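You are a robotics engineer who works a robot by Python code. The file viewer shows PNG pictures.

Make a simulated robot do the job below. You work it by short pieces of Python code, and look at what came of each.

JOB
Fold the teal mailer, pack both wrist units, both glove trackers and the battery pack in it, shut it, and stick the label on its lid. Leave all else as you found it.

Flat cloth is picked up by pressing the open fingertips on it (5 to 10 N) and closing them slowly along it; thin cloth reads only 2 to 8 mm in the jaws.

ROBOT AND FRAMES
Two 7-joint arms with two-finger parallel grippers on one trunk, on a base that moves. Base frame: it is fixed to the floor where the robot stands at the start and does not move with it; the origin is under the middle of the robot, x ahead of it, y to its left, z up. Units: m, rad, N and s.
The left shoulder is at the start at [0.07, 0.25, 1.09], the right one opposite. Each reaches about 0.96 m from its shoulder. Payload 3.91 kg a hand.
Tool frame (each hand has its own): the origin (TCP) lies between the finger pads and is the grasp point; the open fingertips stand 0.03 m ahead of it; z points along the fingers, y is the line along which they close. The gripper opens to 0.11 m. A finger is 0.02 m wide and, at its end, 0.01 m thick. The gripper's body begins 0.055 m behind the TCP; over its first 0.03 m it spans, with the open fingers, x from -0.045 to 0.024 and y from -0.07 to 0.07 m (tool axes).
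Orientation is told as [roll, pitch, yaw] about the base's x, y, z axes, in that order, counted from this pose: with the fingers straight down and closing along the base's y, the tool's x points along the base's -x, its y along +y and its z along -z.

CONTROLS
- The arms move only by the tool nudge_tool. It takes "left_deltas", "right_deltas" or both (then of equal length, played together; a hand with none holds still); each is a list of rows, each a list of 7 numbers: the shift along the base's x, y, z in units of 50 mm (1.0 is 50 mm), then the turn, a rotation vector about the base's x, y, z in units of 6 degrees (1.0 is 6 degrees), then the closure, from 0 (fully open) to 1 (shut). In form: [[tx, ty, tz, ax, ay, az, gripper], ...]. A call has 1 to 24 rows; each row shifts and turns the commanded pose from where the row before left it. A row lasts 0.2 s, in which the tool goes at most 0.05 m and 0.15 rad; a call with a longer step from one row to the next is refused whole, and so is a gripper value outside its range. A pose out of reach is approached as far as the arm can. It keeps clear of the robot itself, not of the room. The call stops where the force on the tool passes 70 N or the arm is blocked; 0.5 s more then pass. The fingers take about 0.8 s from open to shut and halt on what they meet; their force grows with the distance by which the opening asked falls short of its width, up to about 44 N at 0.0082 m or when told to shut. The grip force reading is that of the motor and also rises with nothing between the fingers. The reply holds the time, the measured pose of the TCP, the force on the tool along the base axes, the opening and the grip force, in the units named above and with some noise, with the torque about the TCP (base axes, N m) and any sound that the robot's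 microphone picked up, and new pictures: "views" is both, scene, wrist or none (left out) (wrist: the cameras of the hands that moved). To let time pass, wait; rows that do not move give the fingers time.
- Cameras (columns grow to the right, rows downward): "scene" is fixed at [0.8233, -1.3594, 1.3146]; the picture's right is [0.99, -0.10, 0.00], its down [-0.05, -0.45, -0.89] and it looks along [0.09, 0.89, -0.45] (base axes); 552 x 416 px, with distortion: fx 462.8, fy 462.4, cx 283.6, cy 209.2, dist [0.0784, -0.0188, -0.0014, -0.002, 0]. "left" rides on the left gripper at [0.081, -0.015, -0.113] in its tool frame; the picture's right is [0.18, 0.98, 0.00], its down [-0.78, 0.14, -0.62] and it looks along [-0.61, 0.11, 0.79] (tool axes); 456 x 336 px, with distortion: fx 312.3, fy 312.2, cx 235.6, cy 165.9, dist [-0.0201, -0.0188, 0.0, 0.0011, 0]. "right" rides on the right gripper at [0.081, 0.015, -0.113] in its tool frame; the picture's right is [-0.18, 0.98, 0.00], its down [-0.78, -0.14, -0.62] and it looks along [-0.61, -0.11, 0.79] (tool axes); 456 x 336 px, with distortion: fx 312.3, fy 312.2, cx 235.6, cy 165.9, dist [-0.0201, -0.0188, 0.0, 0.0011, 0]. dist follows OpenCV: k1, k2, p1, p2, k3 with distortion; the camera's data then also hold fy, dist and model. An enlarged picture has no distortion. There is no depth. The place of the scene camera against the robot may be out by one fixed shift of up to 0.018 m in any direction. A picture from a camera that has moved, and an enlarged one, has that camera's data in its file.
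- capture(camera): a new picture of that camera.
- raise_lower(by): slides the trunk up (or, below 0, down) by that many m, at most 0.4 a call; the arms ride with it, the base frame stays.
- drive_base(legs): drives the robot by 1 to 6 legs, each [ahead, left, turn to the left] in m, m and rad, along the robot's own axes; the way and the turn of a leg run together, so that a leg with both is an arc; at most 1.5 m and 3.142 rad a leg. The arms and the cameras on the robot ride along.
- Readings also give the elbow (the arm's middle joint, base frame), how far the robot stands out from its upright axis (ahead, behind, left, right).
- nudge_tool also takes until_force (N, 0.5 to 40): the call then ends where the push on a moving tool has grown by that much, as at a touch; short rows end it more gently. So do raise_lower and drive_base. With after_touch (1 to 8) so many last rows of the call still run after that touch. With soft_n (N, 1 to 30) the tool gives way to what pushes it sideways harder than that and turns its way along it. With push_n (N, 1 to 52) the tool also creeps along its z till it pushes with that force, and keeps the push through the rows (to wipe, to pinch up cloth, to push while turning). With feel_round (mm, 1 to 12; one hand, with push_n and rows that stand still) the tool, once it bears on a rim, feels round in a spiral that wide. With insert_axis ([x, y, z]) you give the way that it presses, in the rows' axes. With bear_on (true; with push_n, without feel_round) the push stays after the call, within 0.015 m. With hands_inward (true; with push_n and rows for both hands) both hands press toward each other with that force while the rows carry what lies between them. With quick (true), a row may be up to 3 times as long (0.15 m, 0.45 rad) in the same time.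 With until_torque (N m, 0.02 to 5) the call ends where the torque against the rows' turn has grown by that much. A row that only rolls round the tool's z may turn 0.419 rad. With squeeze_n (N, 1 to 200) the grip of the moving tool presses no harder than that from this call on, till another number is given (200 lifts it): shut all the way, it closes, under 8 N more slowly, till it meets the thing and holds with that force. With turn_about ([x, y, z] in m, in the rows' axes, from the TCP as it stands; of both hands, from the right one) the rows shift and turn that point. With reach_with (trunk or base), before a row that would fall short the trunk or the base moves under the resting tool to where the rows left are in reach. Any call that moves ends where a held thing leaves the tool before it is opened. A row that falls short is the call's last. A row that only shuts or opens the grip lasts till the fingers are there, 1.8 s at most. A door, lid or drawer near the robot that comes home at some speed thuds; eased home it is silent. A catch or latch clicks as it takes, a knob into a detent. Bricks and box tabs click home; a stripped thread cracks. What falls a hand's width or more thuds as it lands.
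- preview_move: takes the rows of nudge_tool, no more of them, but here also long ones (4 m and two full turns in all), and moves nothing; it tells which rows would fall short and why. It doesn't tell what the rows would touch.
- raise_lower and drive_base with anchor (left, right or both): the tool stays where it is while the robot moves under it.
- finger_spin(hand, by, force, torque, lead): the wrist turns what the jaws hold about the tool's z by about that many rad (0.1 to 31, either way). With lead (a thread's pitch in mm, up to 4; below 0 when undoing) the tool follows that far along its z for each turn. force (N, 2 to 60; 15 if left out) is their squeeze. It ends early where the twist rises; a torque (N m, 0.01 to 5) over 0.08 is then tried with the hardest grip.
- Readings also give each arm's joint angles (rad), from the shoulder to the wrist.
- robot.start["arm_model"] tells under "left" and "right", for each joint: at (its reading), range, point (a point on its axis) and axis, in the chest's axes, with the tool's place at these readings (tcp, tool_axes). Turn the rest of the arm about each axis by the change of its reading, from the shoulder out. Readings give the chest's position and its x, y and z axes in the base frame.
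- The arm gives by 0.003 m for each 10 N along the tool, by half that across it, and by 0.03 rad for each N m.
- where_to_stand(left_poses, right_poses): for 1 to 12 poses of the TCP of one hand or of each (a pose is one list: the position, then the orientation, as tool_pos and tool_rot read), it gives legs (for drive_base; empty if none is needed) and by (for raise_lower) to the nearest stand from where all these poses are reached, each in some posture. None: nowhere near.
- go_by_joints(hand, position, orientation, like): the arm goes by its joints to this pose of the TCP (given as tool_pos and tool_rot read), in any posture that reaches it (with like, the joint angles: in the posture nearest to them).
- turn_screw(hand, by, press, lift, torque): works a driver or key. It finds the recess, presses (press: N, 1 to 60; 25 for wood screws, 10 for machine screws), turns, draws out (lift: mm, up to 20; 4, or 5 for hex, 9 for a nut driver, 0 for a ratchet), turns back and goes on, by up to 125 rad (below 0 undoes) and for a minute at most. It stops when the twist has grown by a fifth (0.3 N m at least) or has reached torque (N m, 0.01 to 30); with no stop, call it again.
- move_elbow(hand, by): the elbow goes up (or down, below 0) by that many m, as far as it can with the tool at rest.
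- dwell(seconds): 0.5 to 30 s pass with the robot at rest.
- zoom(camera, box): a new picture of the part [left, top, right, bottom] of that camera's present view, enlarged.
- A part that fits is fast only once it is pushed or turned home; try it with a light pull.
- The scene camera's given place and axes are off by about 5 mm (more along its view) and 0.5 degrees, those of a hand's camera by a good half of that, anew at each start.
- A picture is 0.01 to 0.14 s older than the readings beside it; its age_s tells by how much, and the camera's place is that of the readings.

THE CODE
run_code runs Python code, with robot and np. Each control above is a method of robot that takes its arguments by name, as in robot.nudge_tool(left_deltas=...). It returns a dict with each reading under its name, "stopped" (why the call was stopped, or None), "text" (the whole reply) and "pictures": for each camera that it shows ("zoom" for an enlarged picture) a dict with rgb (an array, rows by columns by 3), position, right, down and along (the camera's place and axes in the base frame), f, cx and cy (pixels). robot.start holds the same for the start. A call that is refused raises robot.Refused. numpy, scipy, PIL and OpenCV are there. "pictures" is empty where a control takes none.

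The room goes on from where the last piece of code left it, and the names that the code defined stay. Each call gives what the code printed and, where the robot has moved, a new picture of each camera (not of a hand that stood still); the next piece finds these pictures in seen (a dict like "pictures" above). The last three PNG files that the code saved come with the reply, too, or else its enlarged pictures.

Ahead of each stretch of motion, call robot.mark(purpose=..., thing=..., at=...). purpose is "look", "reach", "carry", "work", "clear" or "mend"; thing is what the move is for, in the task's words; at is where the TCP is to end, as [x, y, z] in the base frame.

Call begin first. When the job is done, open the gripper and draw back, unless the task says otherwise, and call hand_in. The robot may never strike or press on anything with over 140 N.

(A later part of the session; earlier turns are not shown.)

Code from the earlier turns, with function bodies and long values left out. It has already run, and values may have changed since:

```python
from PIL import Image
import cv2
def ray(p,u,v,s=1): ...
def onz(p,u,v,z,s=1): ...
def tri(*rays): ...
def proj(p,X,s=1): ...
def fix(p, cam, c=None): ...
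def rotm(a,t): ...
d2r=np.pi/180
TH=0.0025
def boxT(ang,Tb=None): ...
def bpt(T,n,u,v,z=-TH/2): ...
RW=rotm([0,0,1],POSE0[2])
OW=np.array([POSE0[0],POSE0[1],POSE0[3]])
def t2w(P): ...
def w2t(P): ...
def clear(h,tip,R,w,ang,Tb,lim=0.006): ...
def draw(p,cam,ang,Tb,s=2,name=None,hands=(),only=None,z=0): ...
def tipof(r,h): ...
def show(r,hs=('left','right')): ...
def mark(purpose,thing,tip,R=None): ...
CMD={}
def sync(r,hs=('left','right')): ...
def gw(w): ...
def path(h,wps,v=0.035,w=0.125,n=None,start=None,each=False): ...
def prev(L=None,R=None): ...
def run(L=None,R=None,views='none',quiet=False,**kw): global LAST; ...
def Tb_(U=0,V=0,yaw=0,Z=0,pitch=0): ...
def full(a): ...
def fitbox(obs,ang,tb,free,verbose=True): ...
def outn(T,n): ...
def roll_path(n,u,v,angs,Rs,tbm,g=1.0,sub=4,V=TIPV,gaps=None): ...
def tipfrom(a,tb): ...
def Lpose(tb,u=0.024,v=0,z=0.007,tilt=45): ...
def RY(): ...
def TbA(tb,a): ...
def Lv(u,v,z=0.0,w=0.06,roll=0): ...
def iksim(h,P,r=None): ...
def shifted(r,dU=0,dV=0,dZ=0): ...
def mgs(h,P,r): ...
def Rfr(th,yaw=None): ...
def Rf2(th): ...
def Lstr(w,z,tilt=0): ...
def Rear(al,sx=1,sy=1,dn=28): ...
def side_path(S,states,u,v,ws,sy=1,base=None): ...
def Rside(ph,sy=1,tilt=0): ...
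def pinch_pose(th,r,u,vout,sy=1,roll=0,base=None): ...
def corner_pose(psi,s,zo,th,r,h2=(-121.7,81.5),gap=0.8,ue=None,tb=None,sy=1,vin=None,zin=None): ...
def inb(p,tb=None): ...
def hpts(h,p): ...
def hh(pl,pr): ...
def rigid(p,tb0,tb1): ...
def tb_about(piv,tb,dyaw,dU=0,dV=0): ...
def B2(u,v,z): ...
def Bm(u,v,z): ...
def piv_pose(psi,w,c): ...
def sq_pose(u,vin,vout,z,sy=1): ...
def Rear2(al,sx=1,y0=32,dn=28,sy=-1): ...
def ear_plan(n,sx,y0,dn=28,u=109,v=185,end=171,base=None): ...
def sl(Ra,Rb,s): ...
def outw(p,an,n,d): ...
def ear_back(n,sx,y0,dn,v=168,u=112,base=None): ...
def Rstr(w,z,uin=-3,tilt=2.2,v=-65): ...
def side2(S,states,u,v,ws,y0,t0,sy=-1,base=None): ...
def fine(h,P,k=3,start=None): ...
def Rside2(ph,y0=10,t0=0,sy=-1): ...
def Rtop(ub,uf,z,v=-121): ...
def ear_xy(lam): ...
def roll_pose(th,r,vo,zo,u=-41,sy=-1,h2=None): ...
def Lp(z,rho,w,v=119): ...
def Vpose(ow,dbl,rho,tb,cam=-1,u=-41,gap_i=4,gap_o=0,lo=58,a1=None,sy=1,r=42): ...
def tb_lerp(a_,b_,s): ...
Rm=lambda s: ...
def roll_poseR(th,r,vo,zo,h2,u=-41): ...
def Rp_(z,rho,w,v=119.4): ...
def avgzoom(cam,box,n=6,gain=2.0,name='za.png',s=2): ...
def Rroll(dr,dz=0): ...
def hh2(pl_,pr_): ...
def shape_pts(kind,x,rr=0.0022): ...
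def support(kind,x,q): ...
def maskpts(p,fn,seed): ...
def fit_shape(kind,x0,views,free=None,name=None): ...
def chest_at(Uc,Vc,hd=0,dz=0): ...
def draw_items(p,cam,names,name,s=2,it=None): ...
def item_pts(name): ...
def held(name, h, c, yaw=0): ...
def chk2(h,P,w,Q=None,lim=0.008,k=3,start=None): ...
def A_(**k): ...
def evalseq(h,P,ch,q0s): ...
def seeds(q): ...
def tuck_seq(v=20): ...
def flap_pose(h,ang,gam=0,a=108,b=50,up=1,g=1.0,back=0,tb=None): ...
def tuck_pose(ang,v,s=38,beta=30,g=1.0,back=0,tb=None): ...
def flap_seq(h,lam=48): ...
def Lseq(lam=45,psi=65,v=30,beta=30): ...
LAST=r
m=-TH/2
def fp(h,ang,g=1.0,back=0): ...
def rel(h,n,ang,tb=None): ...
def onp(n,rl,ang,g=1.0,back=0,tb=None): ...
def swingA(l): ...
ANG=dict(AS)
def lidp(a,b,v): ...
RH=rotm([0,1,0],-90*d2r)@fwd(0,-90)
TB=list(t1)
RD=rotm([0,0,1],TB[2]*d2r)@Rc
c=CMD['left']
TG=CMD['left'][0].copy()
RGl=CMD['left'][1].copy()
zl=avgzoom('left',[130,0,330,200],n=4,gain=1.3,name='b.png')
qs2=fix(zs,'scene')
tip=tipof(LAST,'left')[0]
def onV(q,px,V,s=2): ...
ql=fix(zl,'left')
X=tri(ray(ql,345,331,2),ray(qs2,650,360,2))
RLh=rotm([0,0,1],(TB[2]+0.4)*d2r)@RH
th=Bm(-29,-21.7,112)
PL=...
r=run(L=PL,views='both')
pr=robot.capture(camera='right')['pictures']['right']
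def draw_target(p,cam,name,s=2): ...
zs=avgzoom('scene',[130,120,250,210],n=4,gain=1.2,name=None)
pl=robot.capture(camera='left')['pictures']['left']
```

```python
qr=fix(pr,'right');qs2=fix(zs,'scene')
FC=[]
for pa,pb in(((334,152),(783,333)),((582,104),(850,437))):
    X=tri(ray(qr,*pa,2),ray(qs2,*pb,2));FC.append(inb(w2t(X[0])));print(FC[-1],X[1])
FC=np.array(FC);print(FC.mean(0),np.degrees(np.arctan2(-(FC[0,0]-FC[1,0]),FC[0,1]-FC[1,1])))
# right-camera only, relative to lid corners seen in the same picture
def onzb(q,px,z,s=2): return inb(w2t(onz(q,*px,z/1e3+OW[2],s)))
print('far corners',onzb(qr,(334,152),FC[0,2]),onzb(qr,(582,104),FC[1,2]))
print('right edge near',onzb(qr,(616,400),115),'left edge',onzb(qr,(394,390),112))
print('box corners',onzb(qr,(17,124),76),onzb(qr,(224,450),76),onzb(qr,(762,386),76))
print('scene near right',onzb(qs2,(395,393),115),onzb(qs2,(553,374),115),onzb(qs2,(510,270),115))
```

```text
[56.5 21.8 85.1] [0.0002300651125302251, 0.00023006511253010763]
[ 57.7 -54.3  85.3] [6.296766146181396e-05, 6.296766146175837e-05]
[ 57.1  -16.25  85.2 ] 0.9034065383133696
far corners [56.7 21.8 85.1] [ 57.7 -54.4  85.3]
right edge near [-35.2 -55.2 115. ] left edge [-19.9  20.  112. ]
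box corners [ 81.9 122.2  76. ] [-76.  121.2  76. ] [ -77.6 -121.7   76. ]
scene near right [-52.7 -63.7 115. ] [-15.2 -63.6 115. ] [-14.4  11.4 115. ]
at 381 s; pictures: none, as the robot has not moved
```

```python
sync(LAST)
Rl0=rotm([0,0,1],-0.8*d2r)@CMD['left'][1];vdir=Tb_(*TB)[:3,1];udir=Tb_(*TB)[:3,0]
def Rlay(t): return rotm(vdir,t*d2r)@Rl0
print(np.round(Rlay(12)[:,2],2))
wp=[(Bm(-30.1,-21.3,110),Rl0),(Bm(-30.1,-21.5,104),Rl0),(Bm(-30.7,-21.5,99),Rlay(3)),(Bm(-31.3,-21.5,94.5),Rlay(6.5)),(Bm(-31.8,-21.5,90.5),Rlay(10)),(Bm(-32.1,-21.5,87.5),Rlay(12))]
PL=[(a,b,1.0) for a,b in wp]
p=PL[-1];print(clear('left',p[0]-[0,0,0.0035],p[1],0,ANG,Tb_(*TB),0.02),hh(p,(Bm(42,-19.7,75),RD,1.0)))
PR=path('right',[(Bm(42,-19.7,100),RD,1.0)],n=6)
PR=[CMD['right']]*2+path('right',[(Bm(42,-19.7,100),RD,1.0)],n=4)
mark('carry','label',p[0],p[1])
r=run(L=PL,R=PR,views='both')
print(inb(tipof(r,'left')[0]),inb(tipof(r,'right')[0]))
pr=r['pictures']['right'];draw_target(pr,'right','c.png')
zs=avgzoom('scene',[130,120,250,210],n=4,gain=1.2,name=None);draw_target(zs,'scene','a.png')
zl=avgzoom('left',[130,0,330,200],n=4,gain=2.0,name='b.png')
```

```text
[ 0.98 -0.05 -0.21]
['tip+/lid:12', 'fin+/front:19', 'fin+/lid:18', 'tip-/lid:3', 'fin-/front:4', 'fin-/lid:3', 'fin-/tuck:8'] 0.06200309680914595
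  >> ['stops so far: 1, the hardest at 71 N']
t 382.9 stopped: None
left tip(T,mm) [-19.6  -4.7  86. ] z [ 0.98 -0.05 -0.21] x [0.05 1.   0.  ] F [-1.   0.1 -0.2] M [0.02 0.01 0.  ] w 0.0 gf 43.0 q [ 1.09  0.33 -1.64  1.85 -0.3  -1.49  0.06]
right tip(T,mm) [53.2 -3.1 99.7] z [-0.  0. -1.] x [ 1.   -0.05 -0.  ] F [ 1.1 -0.3  0.7] M [ 0.04 -0.02  0.02] w 0.0 gf 33.3 q [ 1.5   0.15 -1.52  1.03 -1.65  1.56  0.93]
[-31.8 -24.1  86. ] [ 40.8 -18.9  99.7]
at 383 s; pictures: scene, right, left, c.png, a.png, b.png
```

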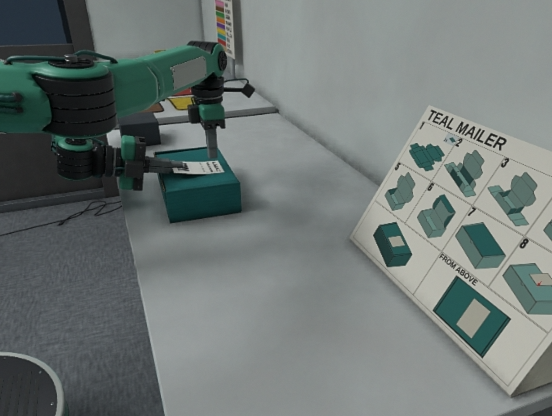

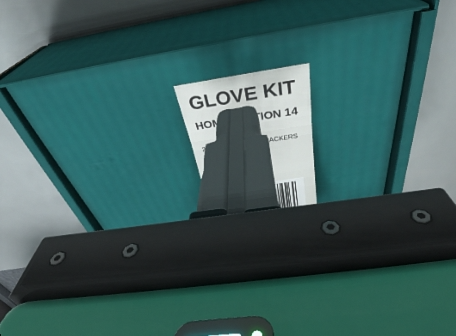

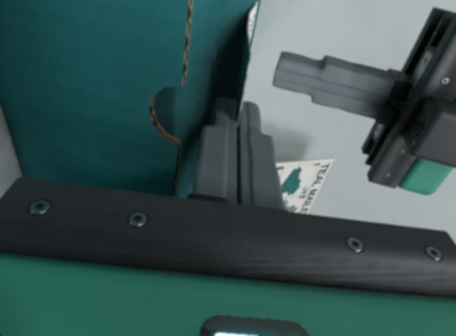

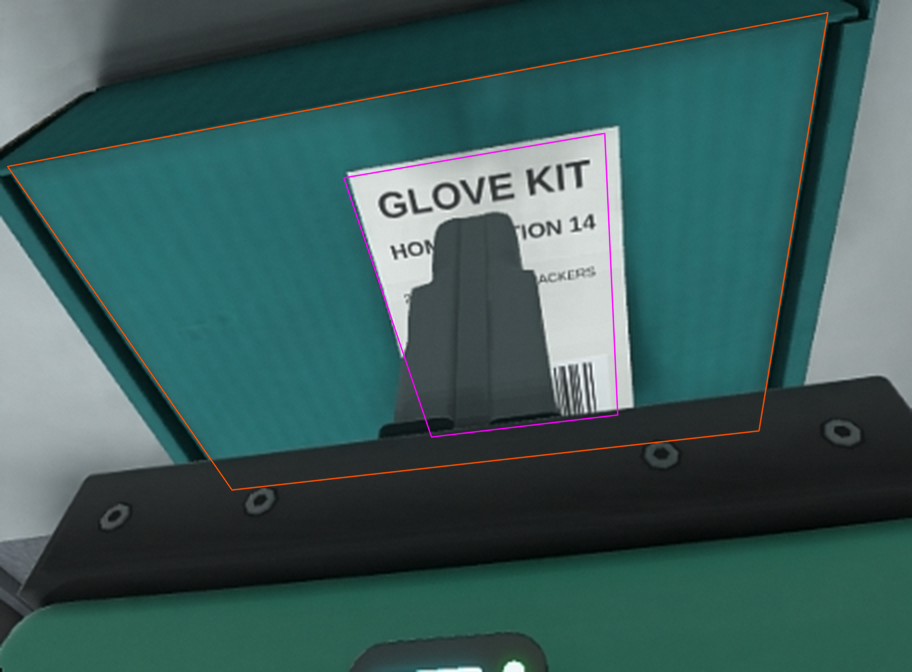

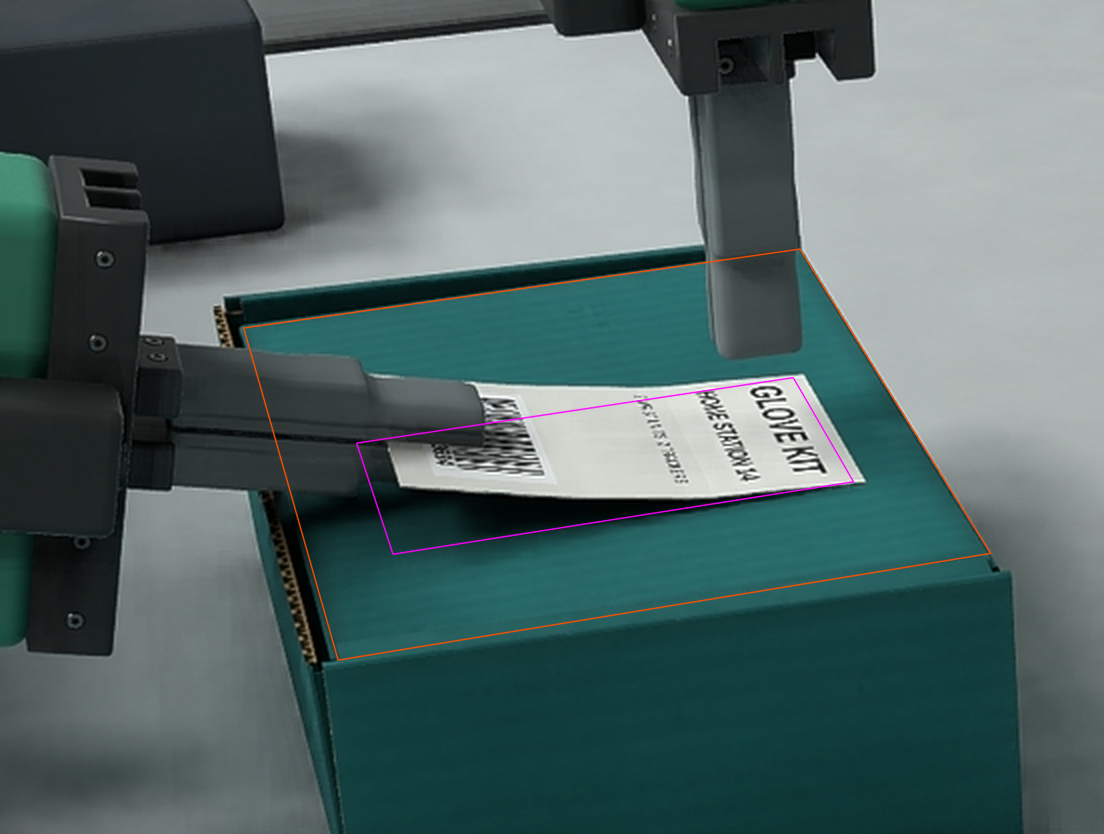

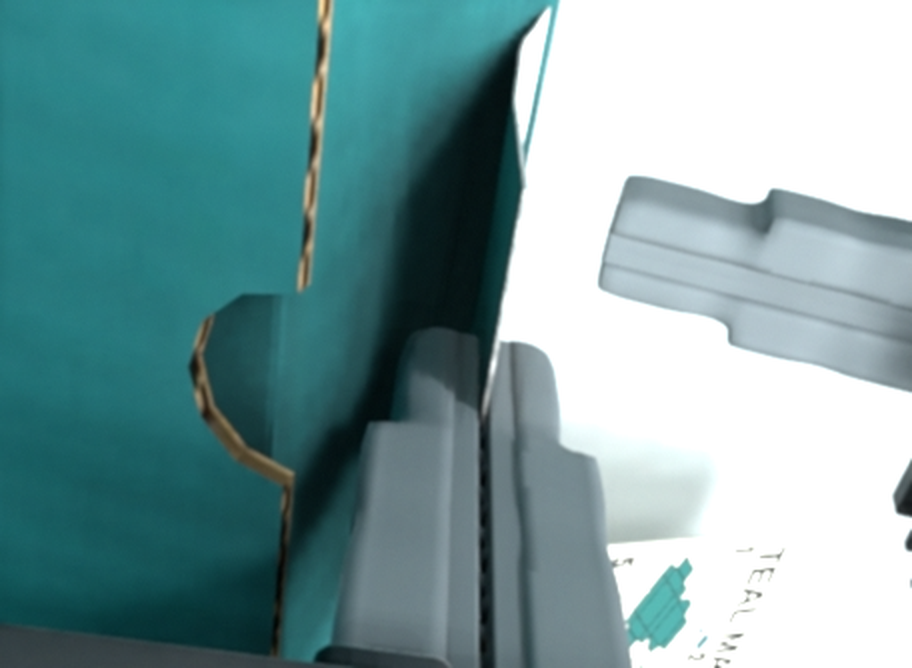

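```python
sync(LAST,['right'])
tp_=Bm(44,-21,78.5)
mark('work','label (press on the lid)',tp_-[0,0,0.004],RD)
r=run(R=path('right',[(tp_+[0,0,0.006],RD,1.0),(tp_,RD,1.0)],each=True),quiet=True)
r=run(R=[(tp_,RD,1.0)]*5,push_n=7,bear_on=True,views='both')
print(inb(tipof(r,'left')[0]),inb(tipof(r,'right')[0]))
zs=avgzoom('scene',[130,120,250,210],n=4,gain=1.2,name=None);draw_target(zs,'scene','a.png')
```

```text
>> ['stops so far: 1, the hardest at 71 N']
  >> ['stops so far: 1, the hardest at 71 N']
t 384.7 stopped: None
left tip(T,mm) [-18.1  -4.   85. ] z [ 0.98 -0.05 -0.21] x [0.05 1.   0.  ] F [ 1.8 -0.5 -1.1] M [-0.01 -0.01  0.01] w 0.0 gf 42.5 q [ 1.08  0.33 -1.64  1.85 -0.31 -1.48  0.06]
right tip(T,mm) [56.2 -3.8 76.6] z [ 0.  0. -1.] x [ 1.   -0.05  0.  ] F [-1.2 -0.1  7.1] M [-0.02 -0.01 -0.03] w 0.0 gf 33.6 q [ 1.47  0.15 -1.53  1.01 -1.67  1.53  0.92]
left meanF [ 1.89 -0.12 -0.63]
right meanF [-0.41  0.03  4.57]
[-30.4 -23.3  85. ] [ 43.8 -19.4  76.6]
at 385 s; pictures: scene, right, a.png
```

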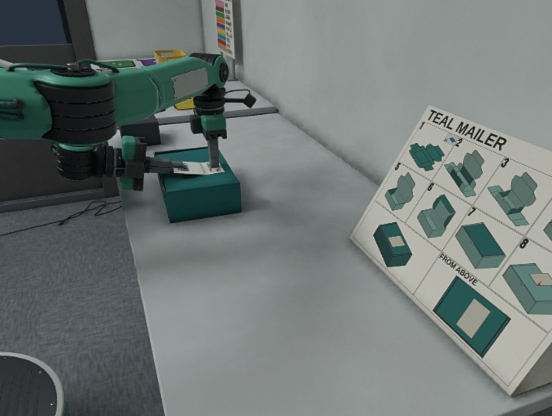

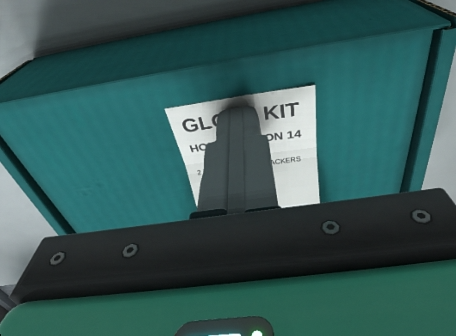

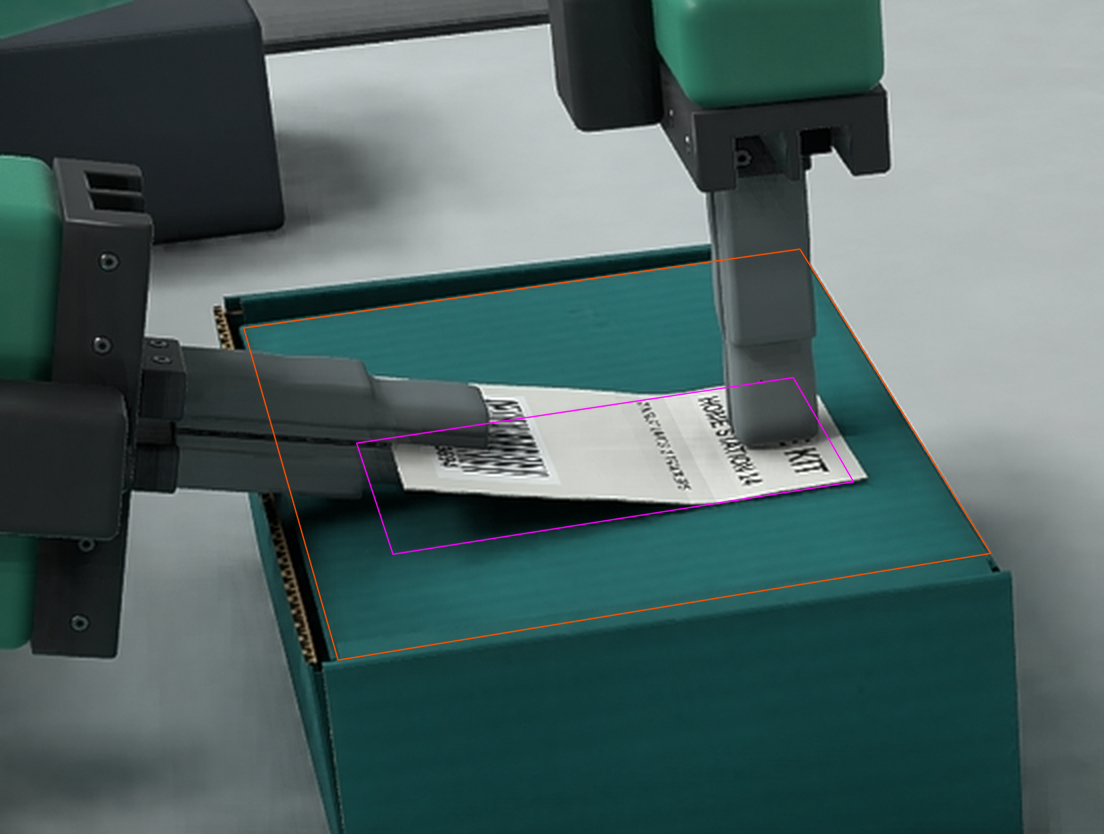

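```python
sync(LAST,['left'])
c=CMD['left'];ax=-c[1][:,2]
PL=[(c[0]+[0,0,0.0025],c[1],gw(0.006))]+[(c[0]+[0,0,0.003]+ax*d/1e3,c[1],gw(0.007)) for d in(8,18,30)]
PL+=path('left',[(c[0]+[0,0.005,0.012]+ax*0.06,c[1],gw(0.03)),(c[0]+[0,0.04,0.035]+ax*0.115,c[1],0.0)],start=PL[-1],v=0.025)
chk2('left',PL,None,None,0.012)
mark('clear','label',PL[-1][0],PL[-1][1])
r=run(L=PL,views='both')
zs=avgzoom('scene',[130,120,250,210],n=4,gain=1.2,name=None);draw_target(zs,'scene','a.png')
```

```text
left {'tip-/lid': (np.float64(3.2), 0.7), 'fin-/front': (np.float64(5.0), 3.3), 'fin-/lid': (np.float64(3.5), 0.7), 'fin-/tuck': (np.float64(8.3), 2.3), 'tip-/front': (np.float64(8.5), 4.7)}
 margins [0.54 0.53 0.51 0.49 0.44 0.41 0.38 0.33 0.27] q [ 0.86  0.43 -1.44  2.25 -0.44 -1.68 -0.22] min|q6| 1.47
  >> ['stops so far: 1, the hardest at 71 N']
t 387.5 stopped: None
left tip(T,mm) [-131.9   41.4  143. ] z [ 0.98 -0.06 -0.21] x [ 0.06  1.   -0.  ] F [-0.2 -1.1 -0.1] M [-0.02 -0.02  0.  ] w 0.1101 gf 0.1 q [ 1.09  0.44 -1.66  2.26 -0.32 -1.78 -0.01]
right tip(T,mm) [55.9 -3.7 76.6] z [ 0.  0. -1.] x [ 1.   -0.05  0.  ] F [-1.2 -0.1  5.8] M [-0.04 -0.02  0.01] w 0.0 gf 33.7 q [ 1.47  0.15 -1.53  1.01 -1.67  1.53  0.92]
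at 388 s; pictures: scene, left, a.png
```

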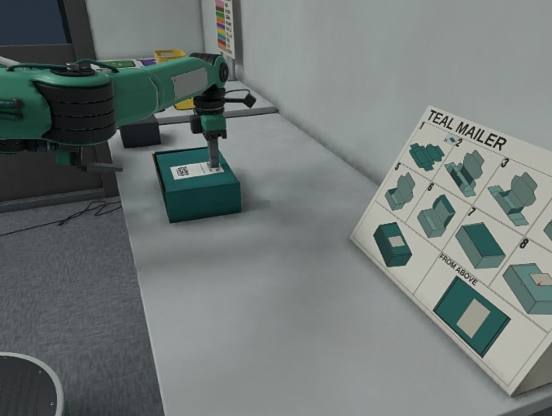

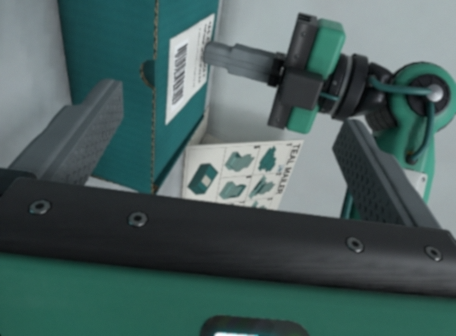

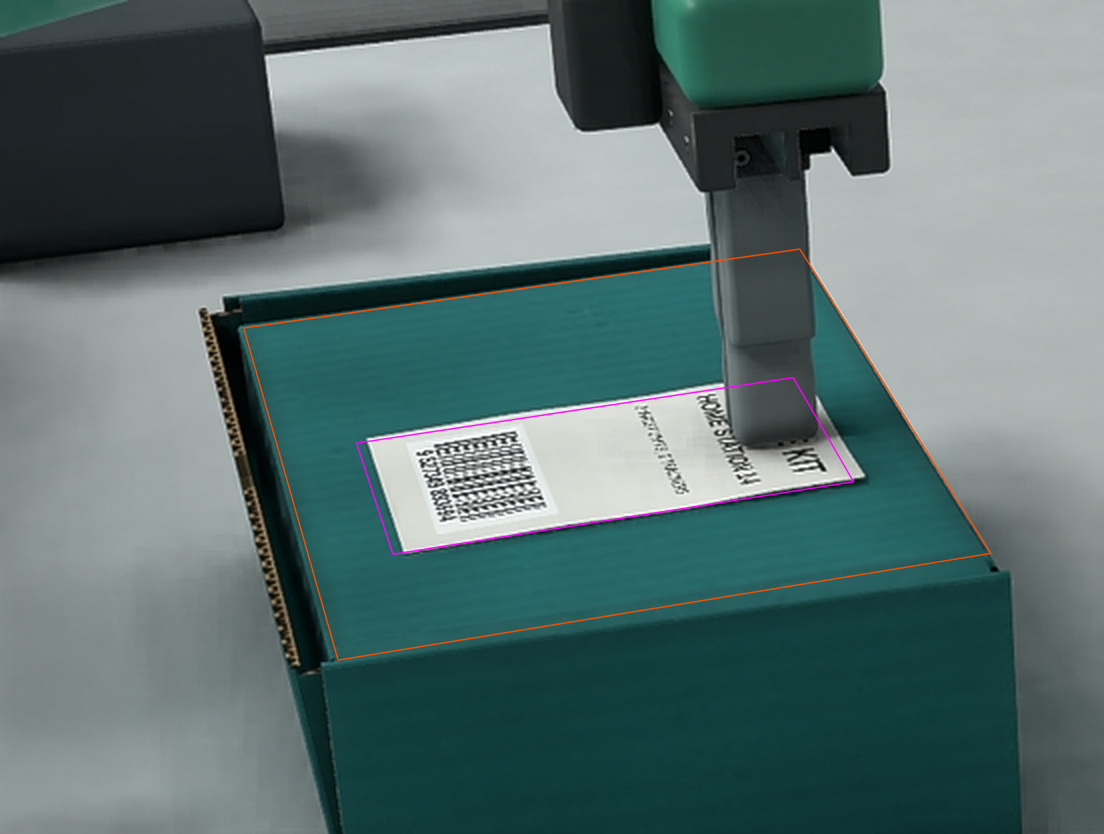

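```python
zs2=avgzoom('scene',[140,135,250,230],n=5,gain=1.8,name='a.png')
zl=avgzoom('left',[40,0,260,200],n=4,gain=1.6,name='b.png')
obs=[('scene',zs,2,(204,310),'front',-154.5,120,m),('scene',zs,2,(294,666),'front',-154.5,-120,m),('scene',zs,2,(1011,573),'owR',80.6,-199,-TH),('scene',zs,2,(327,662),'owR',-80.6,-199,-TH),('scene',zs,2,(224,297),'owL',-80.6,199,-TH),('scene',zs,2,(240,328),'lid',310,112,-TH)]
a1,t1=fitbox(obs,ANG,TB,['U','V','yaw','front','lid'])
```

```text
{'U': 0.0138, 'V': 0.0187, 'yaw': -2.9, 'front': 84.5, 'lid': 91.4} res mm [-0.5 -0.   0.5 -0.  -0.2 -0.5 -0.5  0.6 -0.3  0.2  1.2 -0.1]
at 388 s; pictures: a.png, b.png
```

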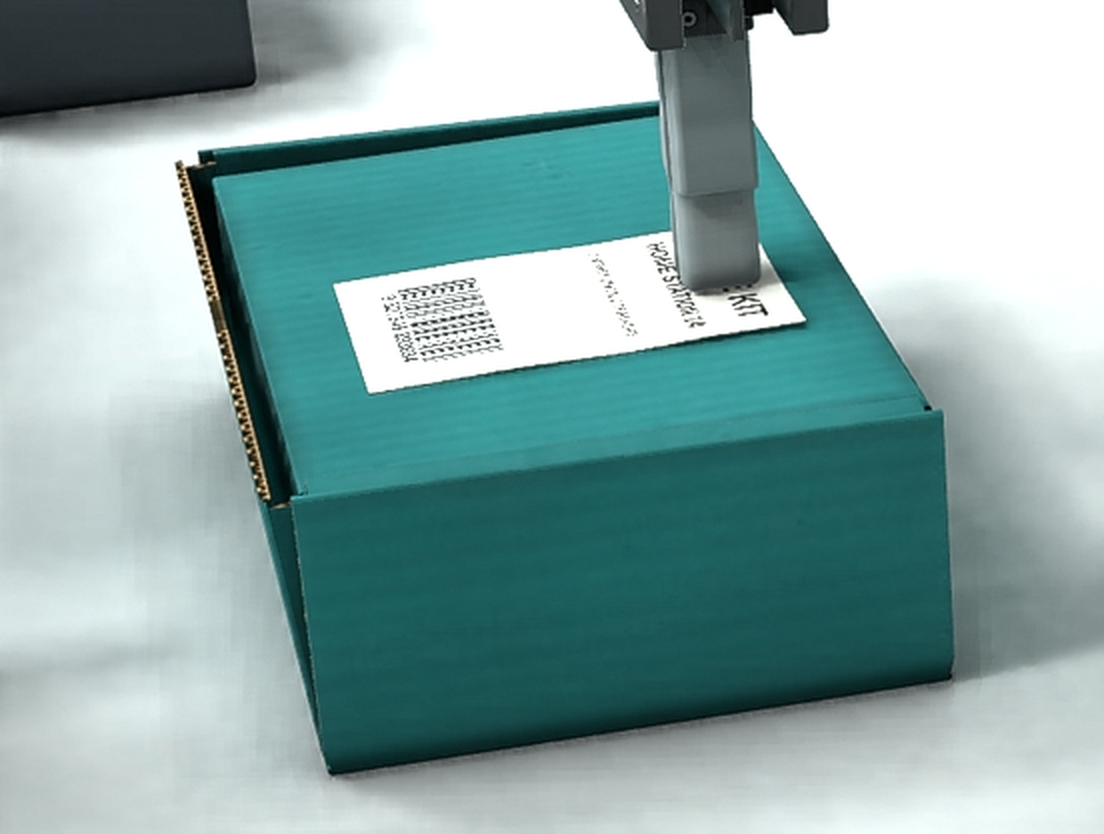

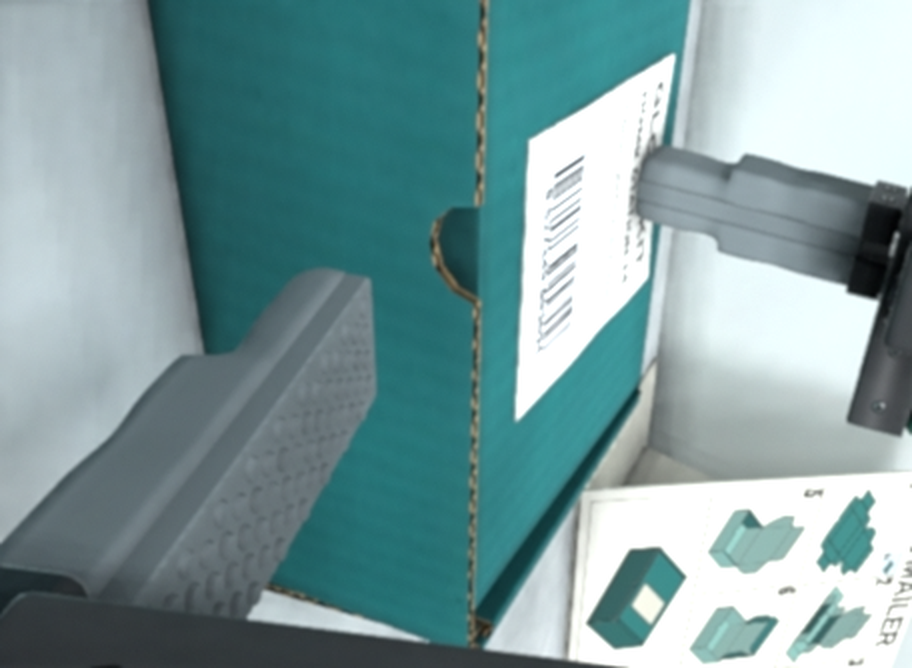

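```python
ANG['front']=84.5
sync(LAST)
c=CMD['left'];yu=c[1][:,1]*np.sign(c[1][2,1])
def padat(u,v,z): return (Bm(u,v,z)+yu*0.055,c[1],0.0)
PL=path('left',[padat(-112,32,70),padat(-93,25,65)],each=True,v=0.03)
chk2('left',PL,None,None,0.012);print(hh(padat(-78,25,65),CMD['right']))
mark('mend','front wall of the mailer',padat(-80,25,65)[0],c[1])
r=run(L=PL,quiet=True)
cr=CMD['right']
r=run(R=[cr]*4,push_n=12,bear_on=True,quiet=True);show(r)
PL=[padat(u,25,65) for u in(-89,-86,-83.5,-81,-79,-77.5)]
r=run(L=PL,views='both',until_force=12)
tip,R=tipof(r,'left');print(inb(tip-yu*0.055))
zs=avgzoom('scene',[130,120,250,210],n=4,gain=1.4,name=None);draw_target(zs,'scene','a.png')
```

```text
left {'tip-/front': (np.float64(5.8), 2.7)}
 margins [0.32 0.37 0.43] q [ 1.03  0.47 -1.56  2.08 -0.33 -1.54 -0.03] min|q6| 1.54
0.05344147925183466
  >> ['stops so far: 1, the hardest at 71 N']
  >> ['stops so far: 1, the hardest at 71 N']
t 389.5 stopped: None
left tip(T,mm) [-66.3  48.8 120.9] z [ 0.98 -0.06 -0.21] x [ 0.06  1.   -0.  ] F [ 0.1  0.5 -0.3] M [-0.05  0.01  0.  ] w 0.1101 gf 0.0 q [ 1.11  0.48 -1.64  2.09 -0.29 -1.58  0.04]
right tip(T,mm) [56.  -3.7 76.5] z [ 0.01  0.   -1.  ] x [ 1.   -0.05  0.01] F [-1.2 -0.1 11.7] M [ 0.   -0.09  0.02] w 0.0 gf 34.0 q [ 1.47  0.15 -1.54  1.01 -1.67  1.53  0.92]
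  >> ['stops so far: 1, the hardest at 71 N']
t 391.2 stopped: None
left tip(T,mm) [-55.4  46.8 120. ] z [ 0.97 -0.06 -0.22] x [0.06 1.   0.  ] F [-7.9  2.1  3.4] M [0.09 0.44 0.1 ] w 0.1095 gf 0.1 q [ 1.11  0.47 -1.62  2.06 -0.26 -1.55  0.03]
right tip(T,mm) [56.3 -3.7 76.5] z [ 0.01  0.   -1.  ] x [ 1.   -0.05  0.01] F [ 0.4 -0.3 12.2] M [-0.03 -0.14 -0.01] w 0.0 gf 34.4 q [ 1.47  0.15 -1.54  1.01 -1.67  1.52  0.92]
[-81.6  25.4  66.2]
at 391 s; pictures: scene, left, a.png
```

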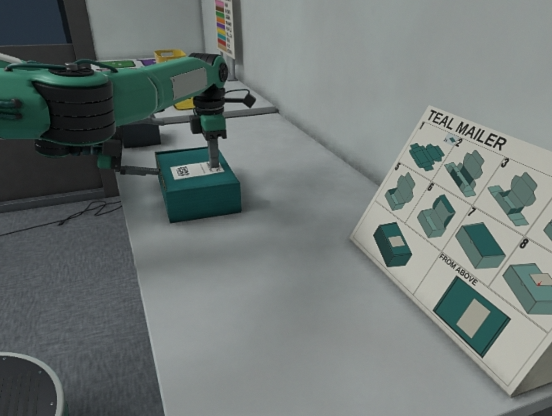

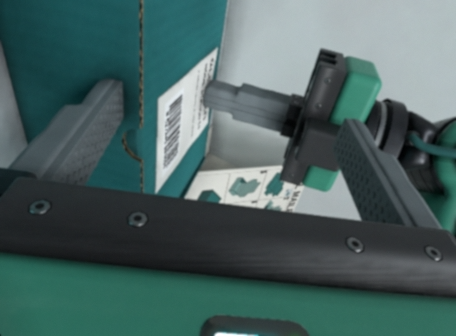

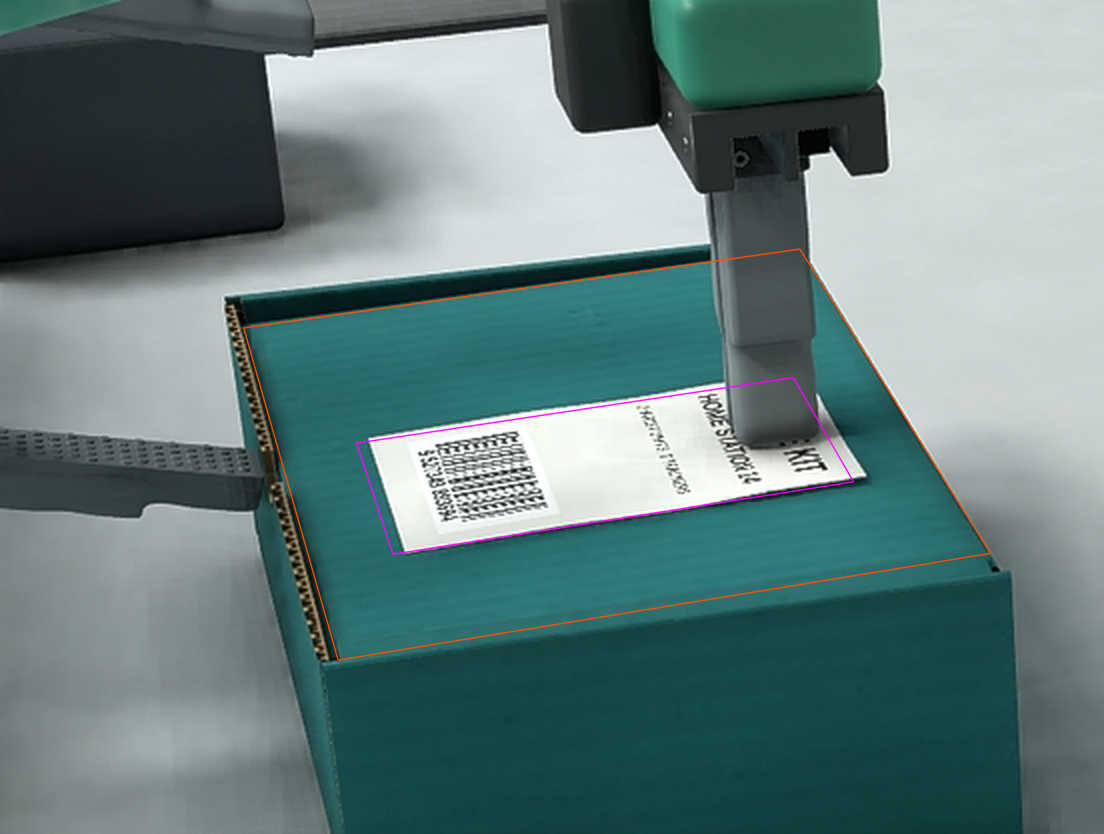

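```python
r=run(L=[padat(-76,25,65),padat(-75,25,65)],until_force=6,quiet=True);show(r,['left'])
sync(r,['left'])
c=CMD['left']
PL=path('left',[(c[0]-udir*0.004,c[1],0.0),(c[0]-udir*0.02,c[1],0.0)],each=True)+path('left',[(c[0]-udir*0.07+vdir*0.05+[0,0,0.03],c[1],0.0),(c[0]-udir*0.08+vdir*0.11+[0,0,0.045],c[1],0.0)],start=(c[0]-udir*0.02,c[1],0.0),v=0.03)
chk2('left',PL[2:],None,None,0.012,start=PL[1])
mark('clear','front wall of the mailer',PL[-1][0],c[1])
r=run(L=PL,views='both')
zs=avgzoom('scene',[130,120,250,210],n=4,gain=1.4,name=None);draw_target(zs,'scene','a.png')
```

```text
>> ['stops so far: 1, the hardest at 71 N', "stopped in row 2 (left hand): the force on the tool changed by as much as was asked; the commanded pose now lies on the row's line, as far along as the tool got"]
t 392.3 stopped: stopped in row 2 (left hand): the force on the tool changed by as much as was asked; the commanded pose now lies on the row's line, as far along as the tool got
left tip(T,mm) [-53.6  46.7 119.1] z [ 0.97 -0.06 -0.22] x [0.06 1.   0.  ] F [-1.5 -0.3  0.1] M [ 0.01  0.09 -0.05] w 0.1098 gf 0.1 q [ 1.11  0.47 -1.62  2.06 -0.27 -1.54  0.03]
left {}
 margins [0.33 0.25 0.18 0.13 0.09] q [ 1.    0.81 -1.5   2.42 -0.29 -1.54 -0.07] min|q6| 1.54
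  >> ['stops so far: 1, the hardest at 71 N']
t 394.2 stopped: None
left tip(T,mm) [-125.2  161.9  163.7] z [ 0.98 -0.06 -0.21] x [0.06 1.   0.  ] F [0.1 0.4 0.4] M [-0.01  0.03  0.  ] w 0.1098 gf 0.1 q [ 1.12  0.82 -1.63  2.42 -0.29 -1.56  0.01]
right tip(T,mm) [57.3 -4.5 76.3] z [ 0.01  0.   -1.  ] x [ 1.   -0.05  0.01] F [ 1.3 -0.3 12.8] M [-0.02 -0.17 -0.04] w 0.0 gf 33.9 q [ 1.47  0.15 -1.54  1.01 -1.67  1.52  0.92]
at 394 s; pictures: scene, left, a.png
```

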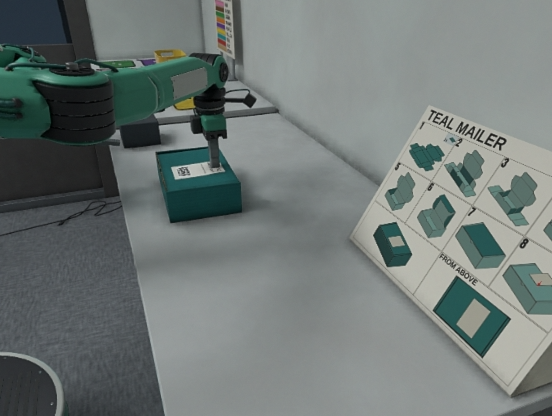

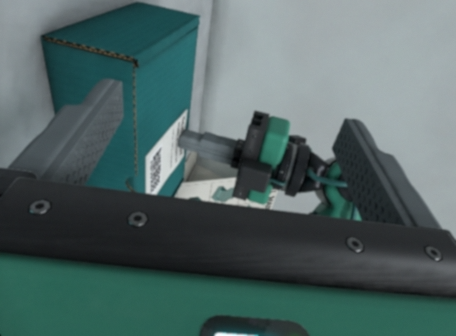

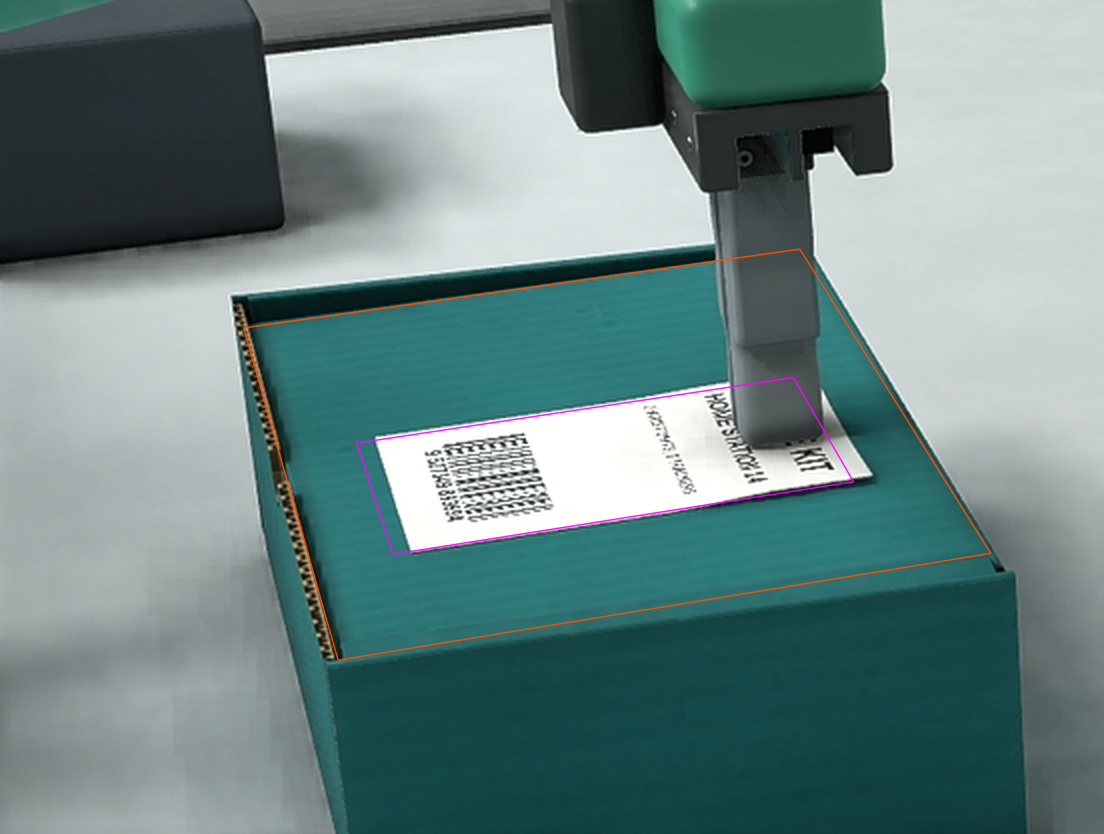

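```python
TB[0]+=0.0015;ANG['front']=89.8
sync(LAST,['right'])
for u in(15,-12,-42):
    zc=76.4+(u-44)*0.03
    c=CMD['right'];t_=Bm(u,-20.5,zc+1.0)
    mark('work','label (press on the lid)',t_,RD)
    PR=[(c[0]+[0,0,0.009],RD,1.0),(t_+[0,0,0.006],RD,1.0),(t_,RD,1.0)]
    r=run(R=PR,quiet=True)
    r=run(R=[(t_,RD,1.0)]*4,push_n=8,quiet=True)
    print(u,inb(tipof(r,'right')[0]),np.round(RW.T@np.array(r['right_ft_force']),1),r.get('right_mean force'))
zs=avgzoom('scene',[130,120,250,210],n=4,gain=1.2,name=None);draw_target(zs,'scene','a.png')
```

```text
>> ['stops so far: 1, the hardest at 71 N']
  >> ['stops so far: 1, the hardest at 71 N']
15 [ 12.2 -21.   75.2] [-1.8 -0.6  8.7] [-1.78, -0.81, 8.9]
  >> ['stops so far: 1, the hardest at 71 N']
  >> ['stops so far: 1, the hardest at 71 N']
-12 [-13.1 -20.   74.6] [-2.  -0.7  7.1] [-1.72, -1.28, 6.57]
  >> ['stops so far: 1, the hardest at 71 N']
  >> ['stops so far: 1, the hardest at 71 N']
-42 [-40.3 -20.5  73.4] [-2.8 -1.3  7.9] [-1.59, -1.21, 7.08]
at 400 s; pictures: scene, right, a.png
```

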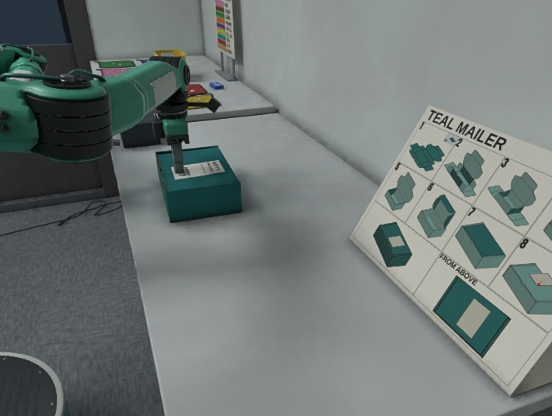

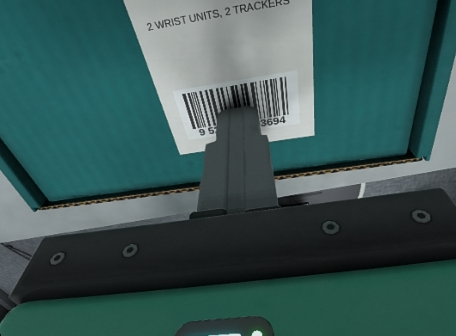

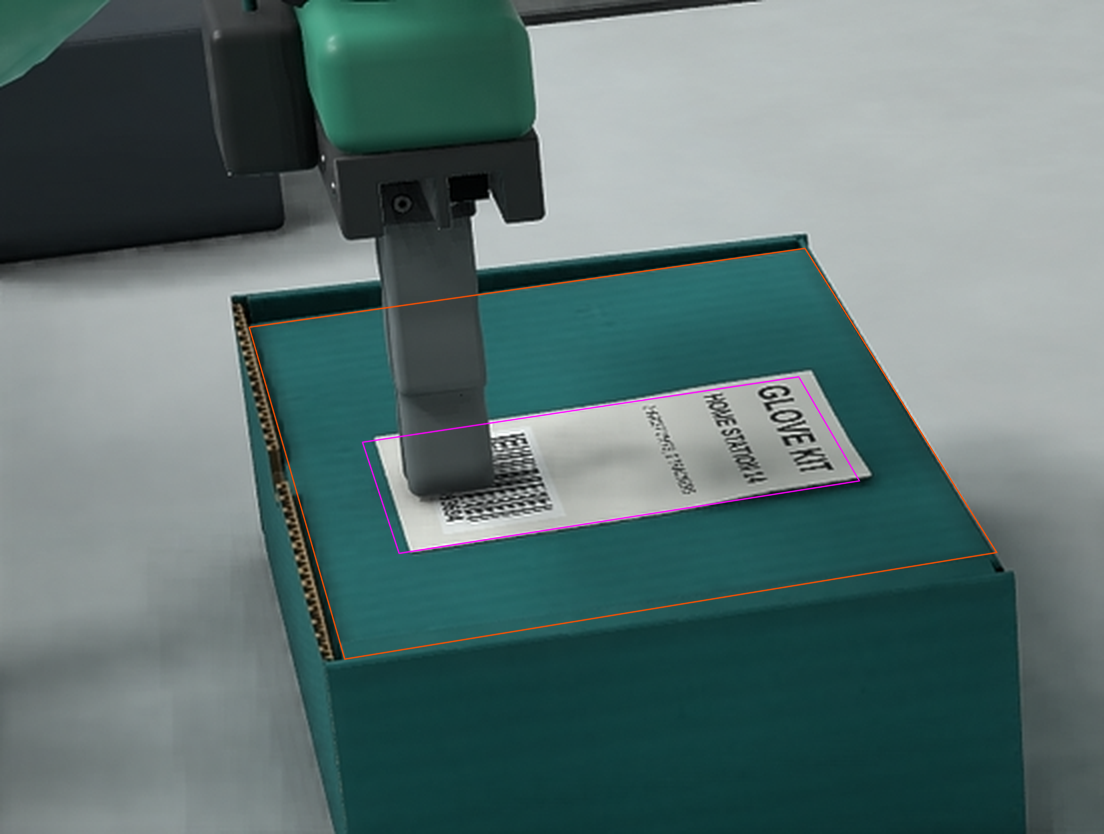

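```python
c=CMD['right']
PR=path('right',[(c[0]+[0,0,0.02],RD,1.0),(c[0]+[-0.01,-0.04,0.085],RD,gw(0.06)),(c[0]+[-0.05,-0.19,0.14],RD,0.0)],v=0.035)
chk2('right',PR,None,None,0.012)
mark('clear','mailer',PR[-1][0],RD)
r=run(R=PR,views='both')
zs=avgzoom('scene',[140,135,250,230],n=5,gain=1.4,name='a.png')
z2=avgzoom('scene',[165,152,235,190],n=6,gain=1.1,name='b.png')
zl=avgzoom('left',[30,0,230,210],n=4,gain=1.5,name='c.png')
```

```text
right {'tip+/lid': (np.float64(11.9), 0.0), 'tip-/lid': (np.float64(11.9), 0.0)}
 margins [0.45 0.43 0.41 0.42 0.42 0.41 0.41 0.4 ] q [ 1.77  0.74 -1.64  1.73 -1.41  1.61  1.04] min|q6| 1.56
  >> ['stops so far: 1, the hardest at 71 N']
t 402.2 stopped: None
left tip(T,mm) [-124.1  161.2  163.6] z [ 0.98 -0.05 -0.21] x [0.06 1.   0.  ] F [0.1 0.6 0.4] M [ 0.01 -0.    0.02] w 0.1098 gf 0.0 q [ 1.12  0.82 -1.63  2.43 -0.29 -1.56  0.01]
right tip(T,mm) [ -76.7 -191.1  208.6] z [-0.  0. -1.] x [ 1.   -0.05 -0.  ] F [ 0.2 -0.1  0.1] M [-0.   -0.01  0.02] w 0.1096 gf 0.1 q [ 1.6   0.74 -1.41  1.74 -1.52  1.74  1.06]
at 402 s; pictures: scene, right, a.png, b.png, c.png
```

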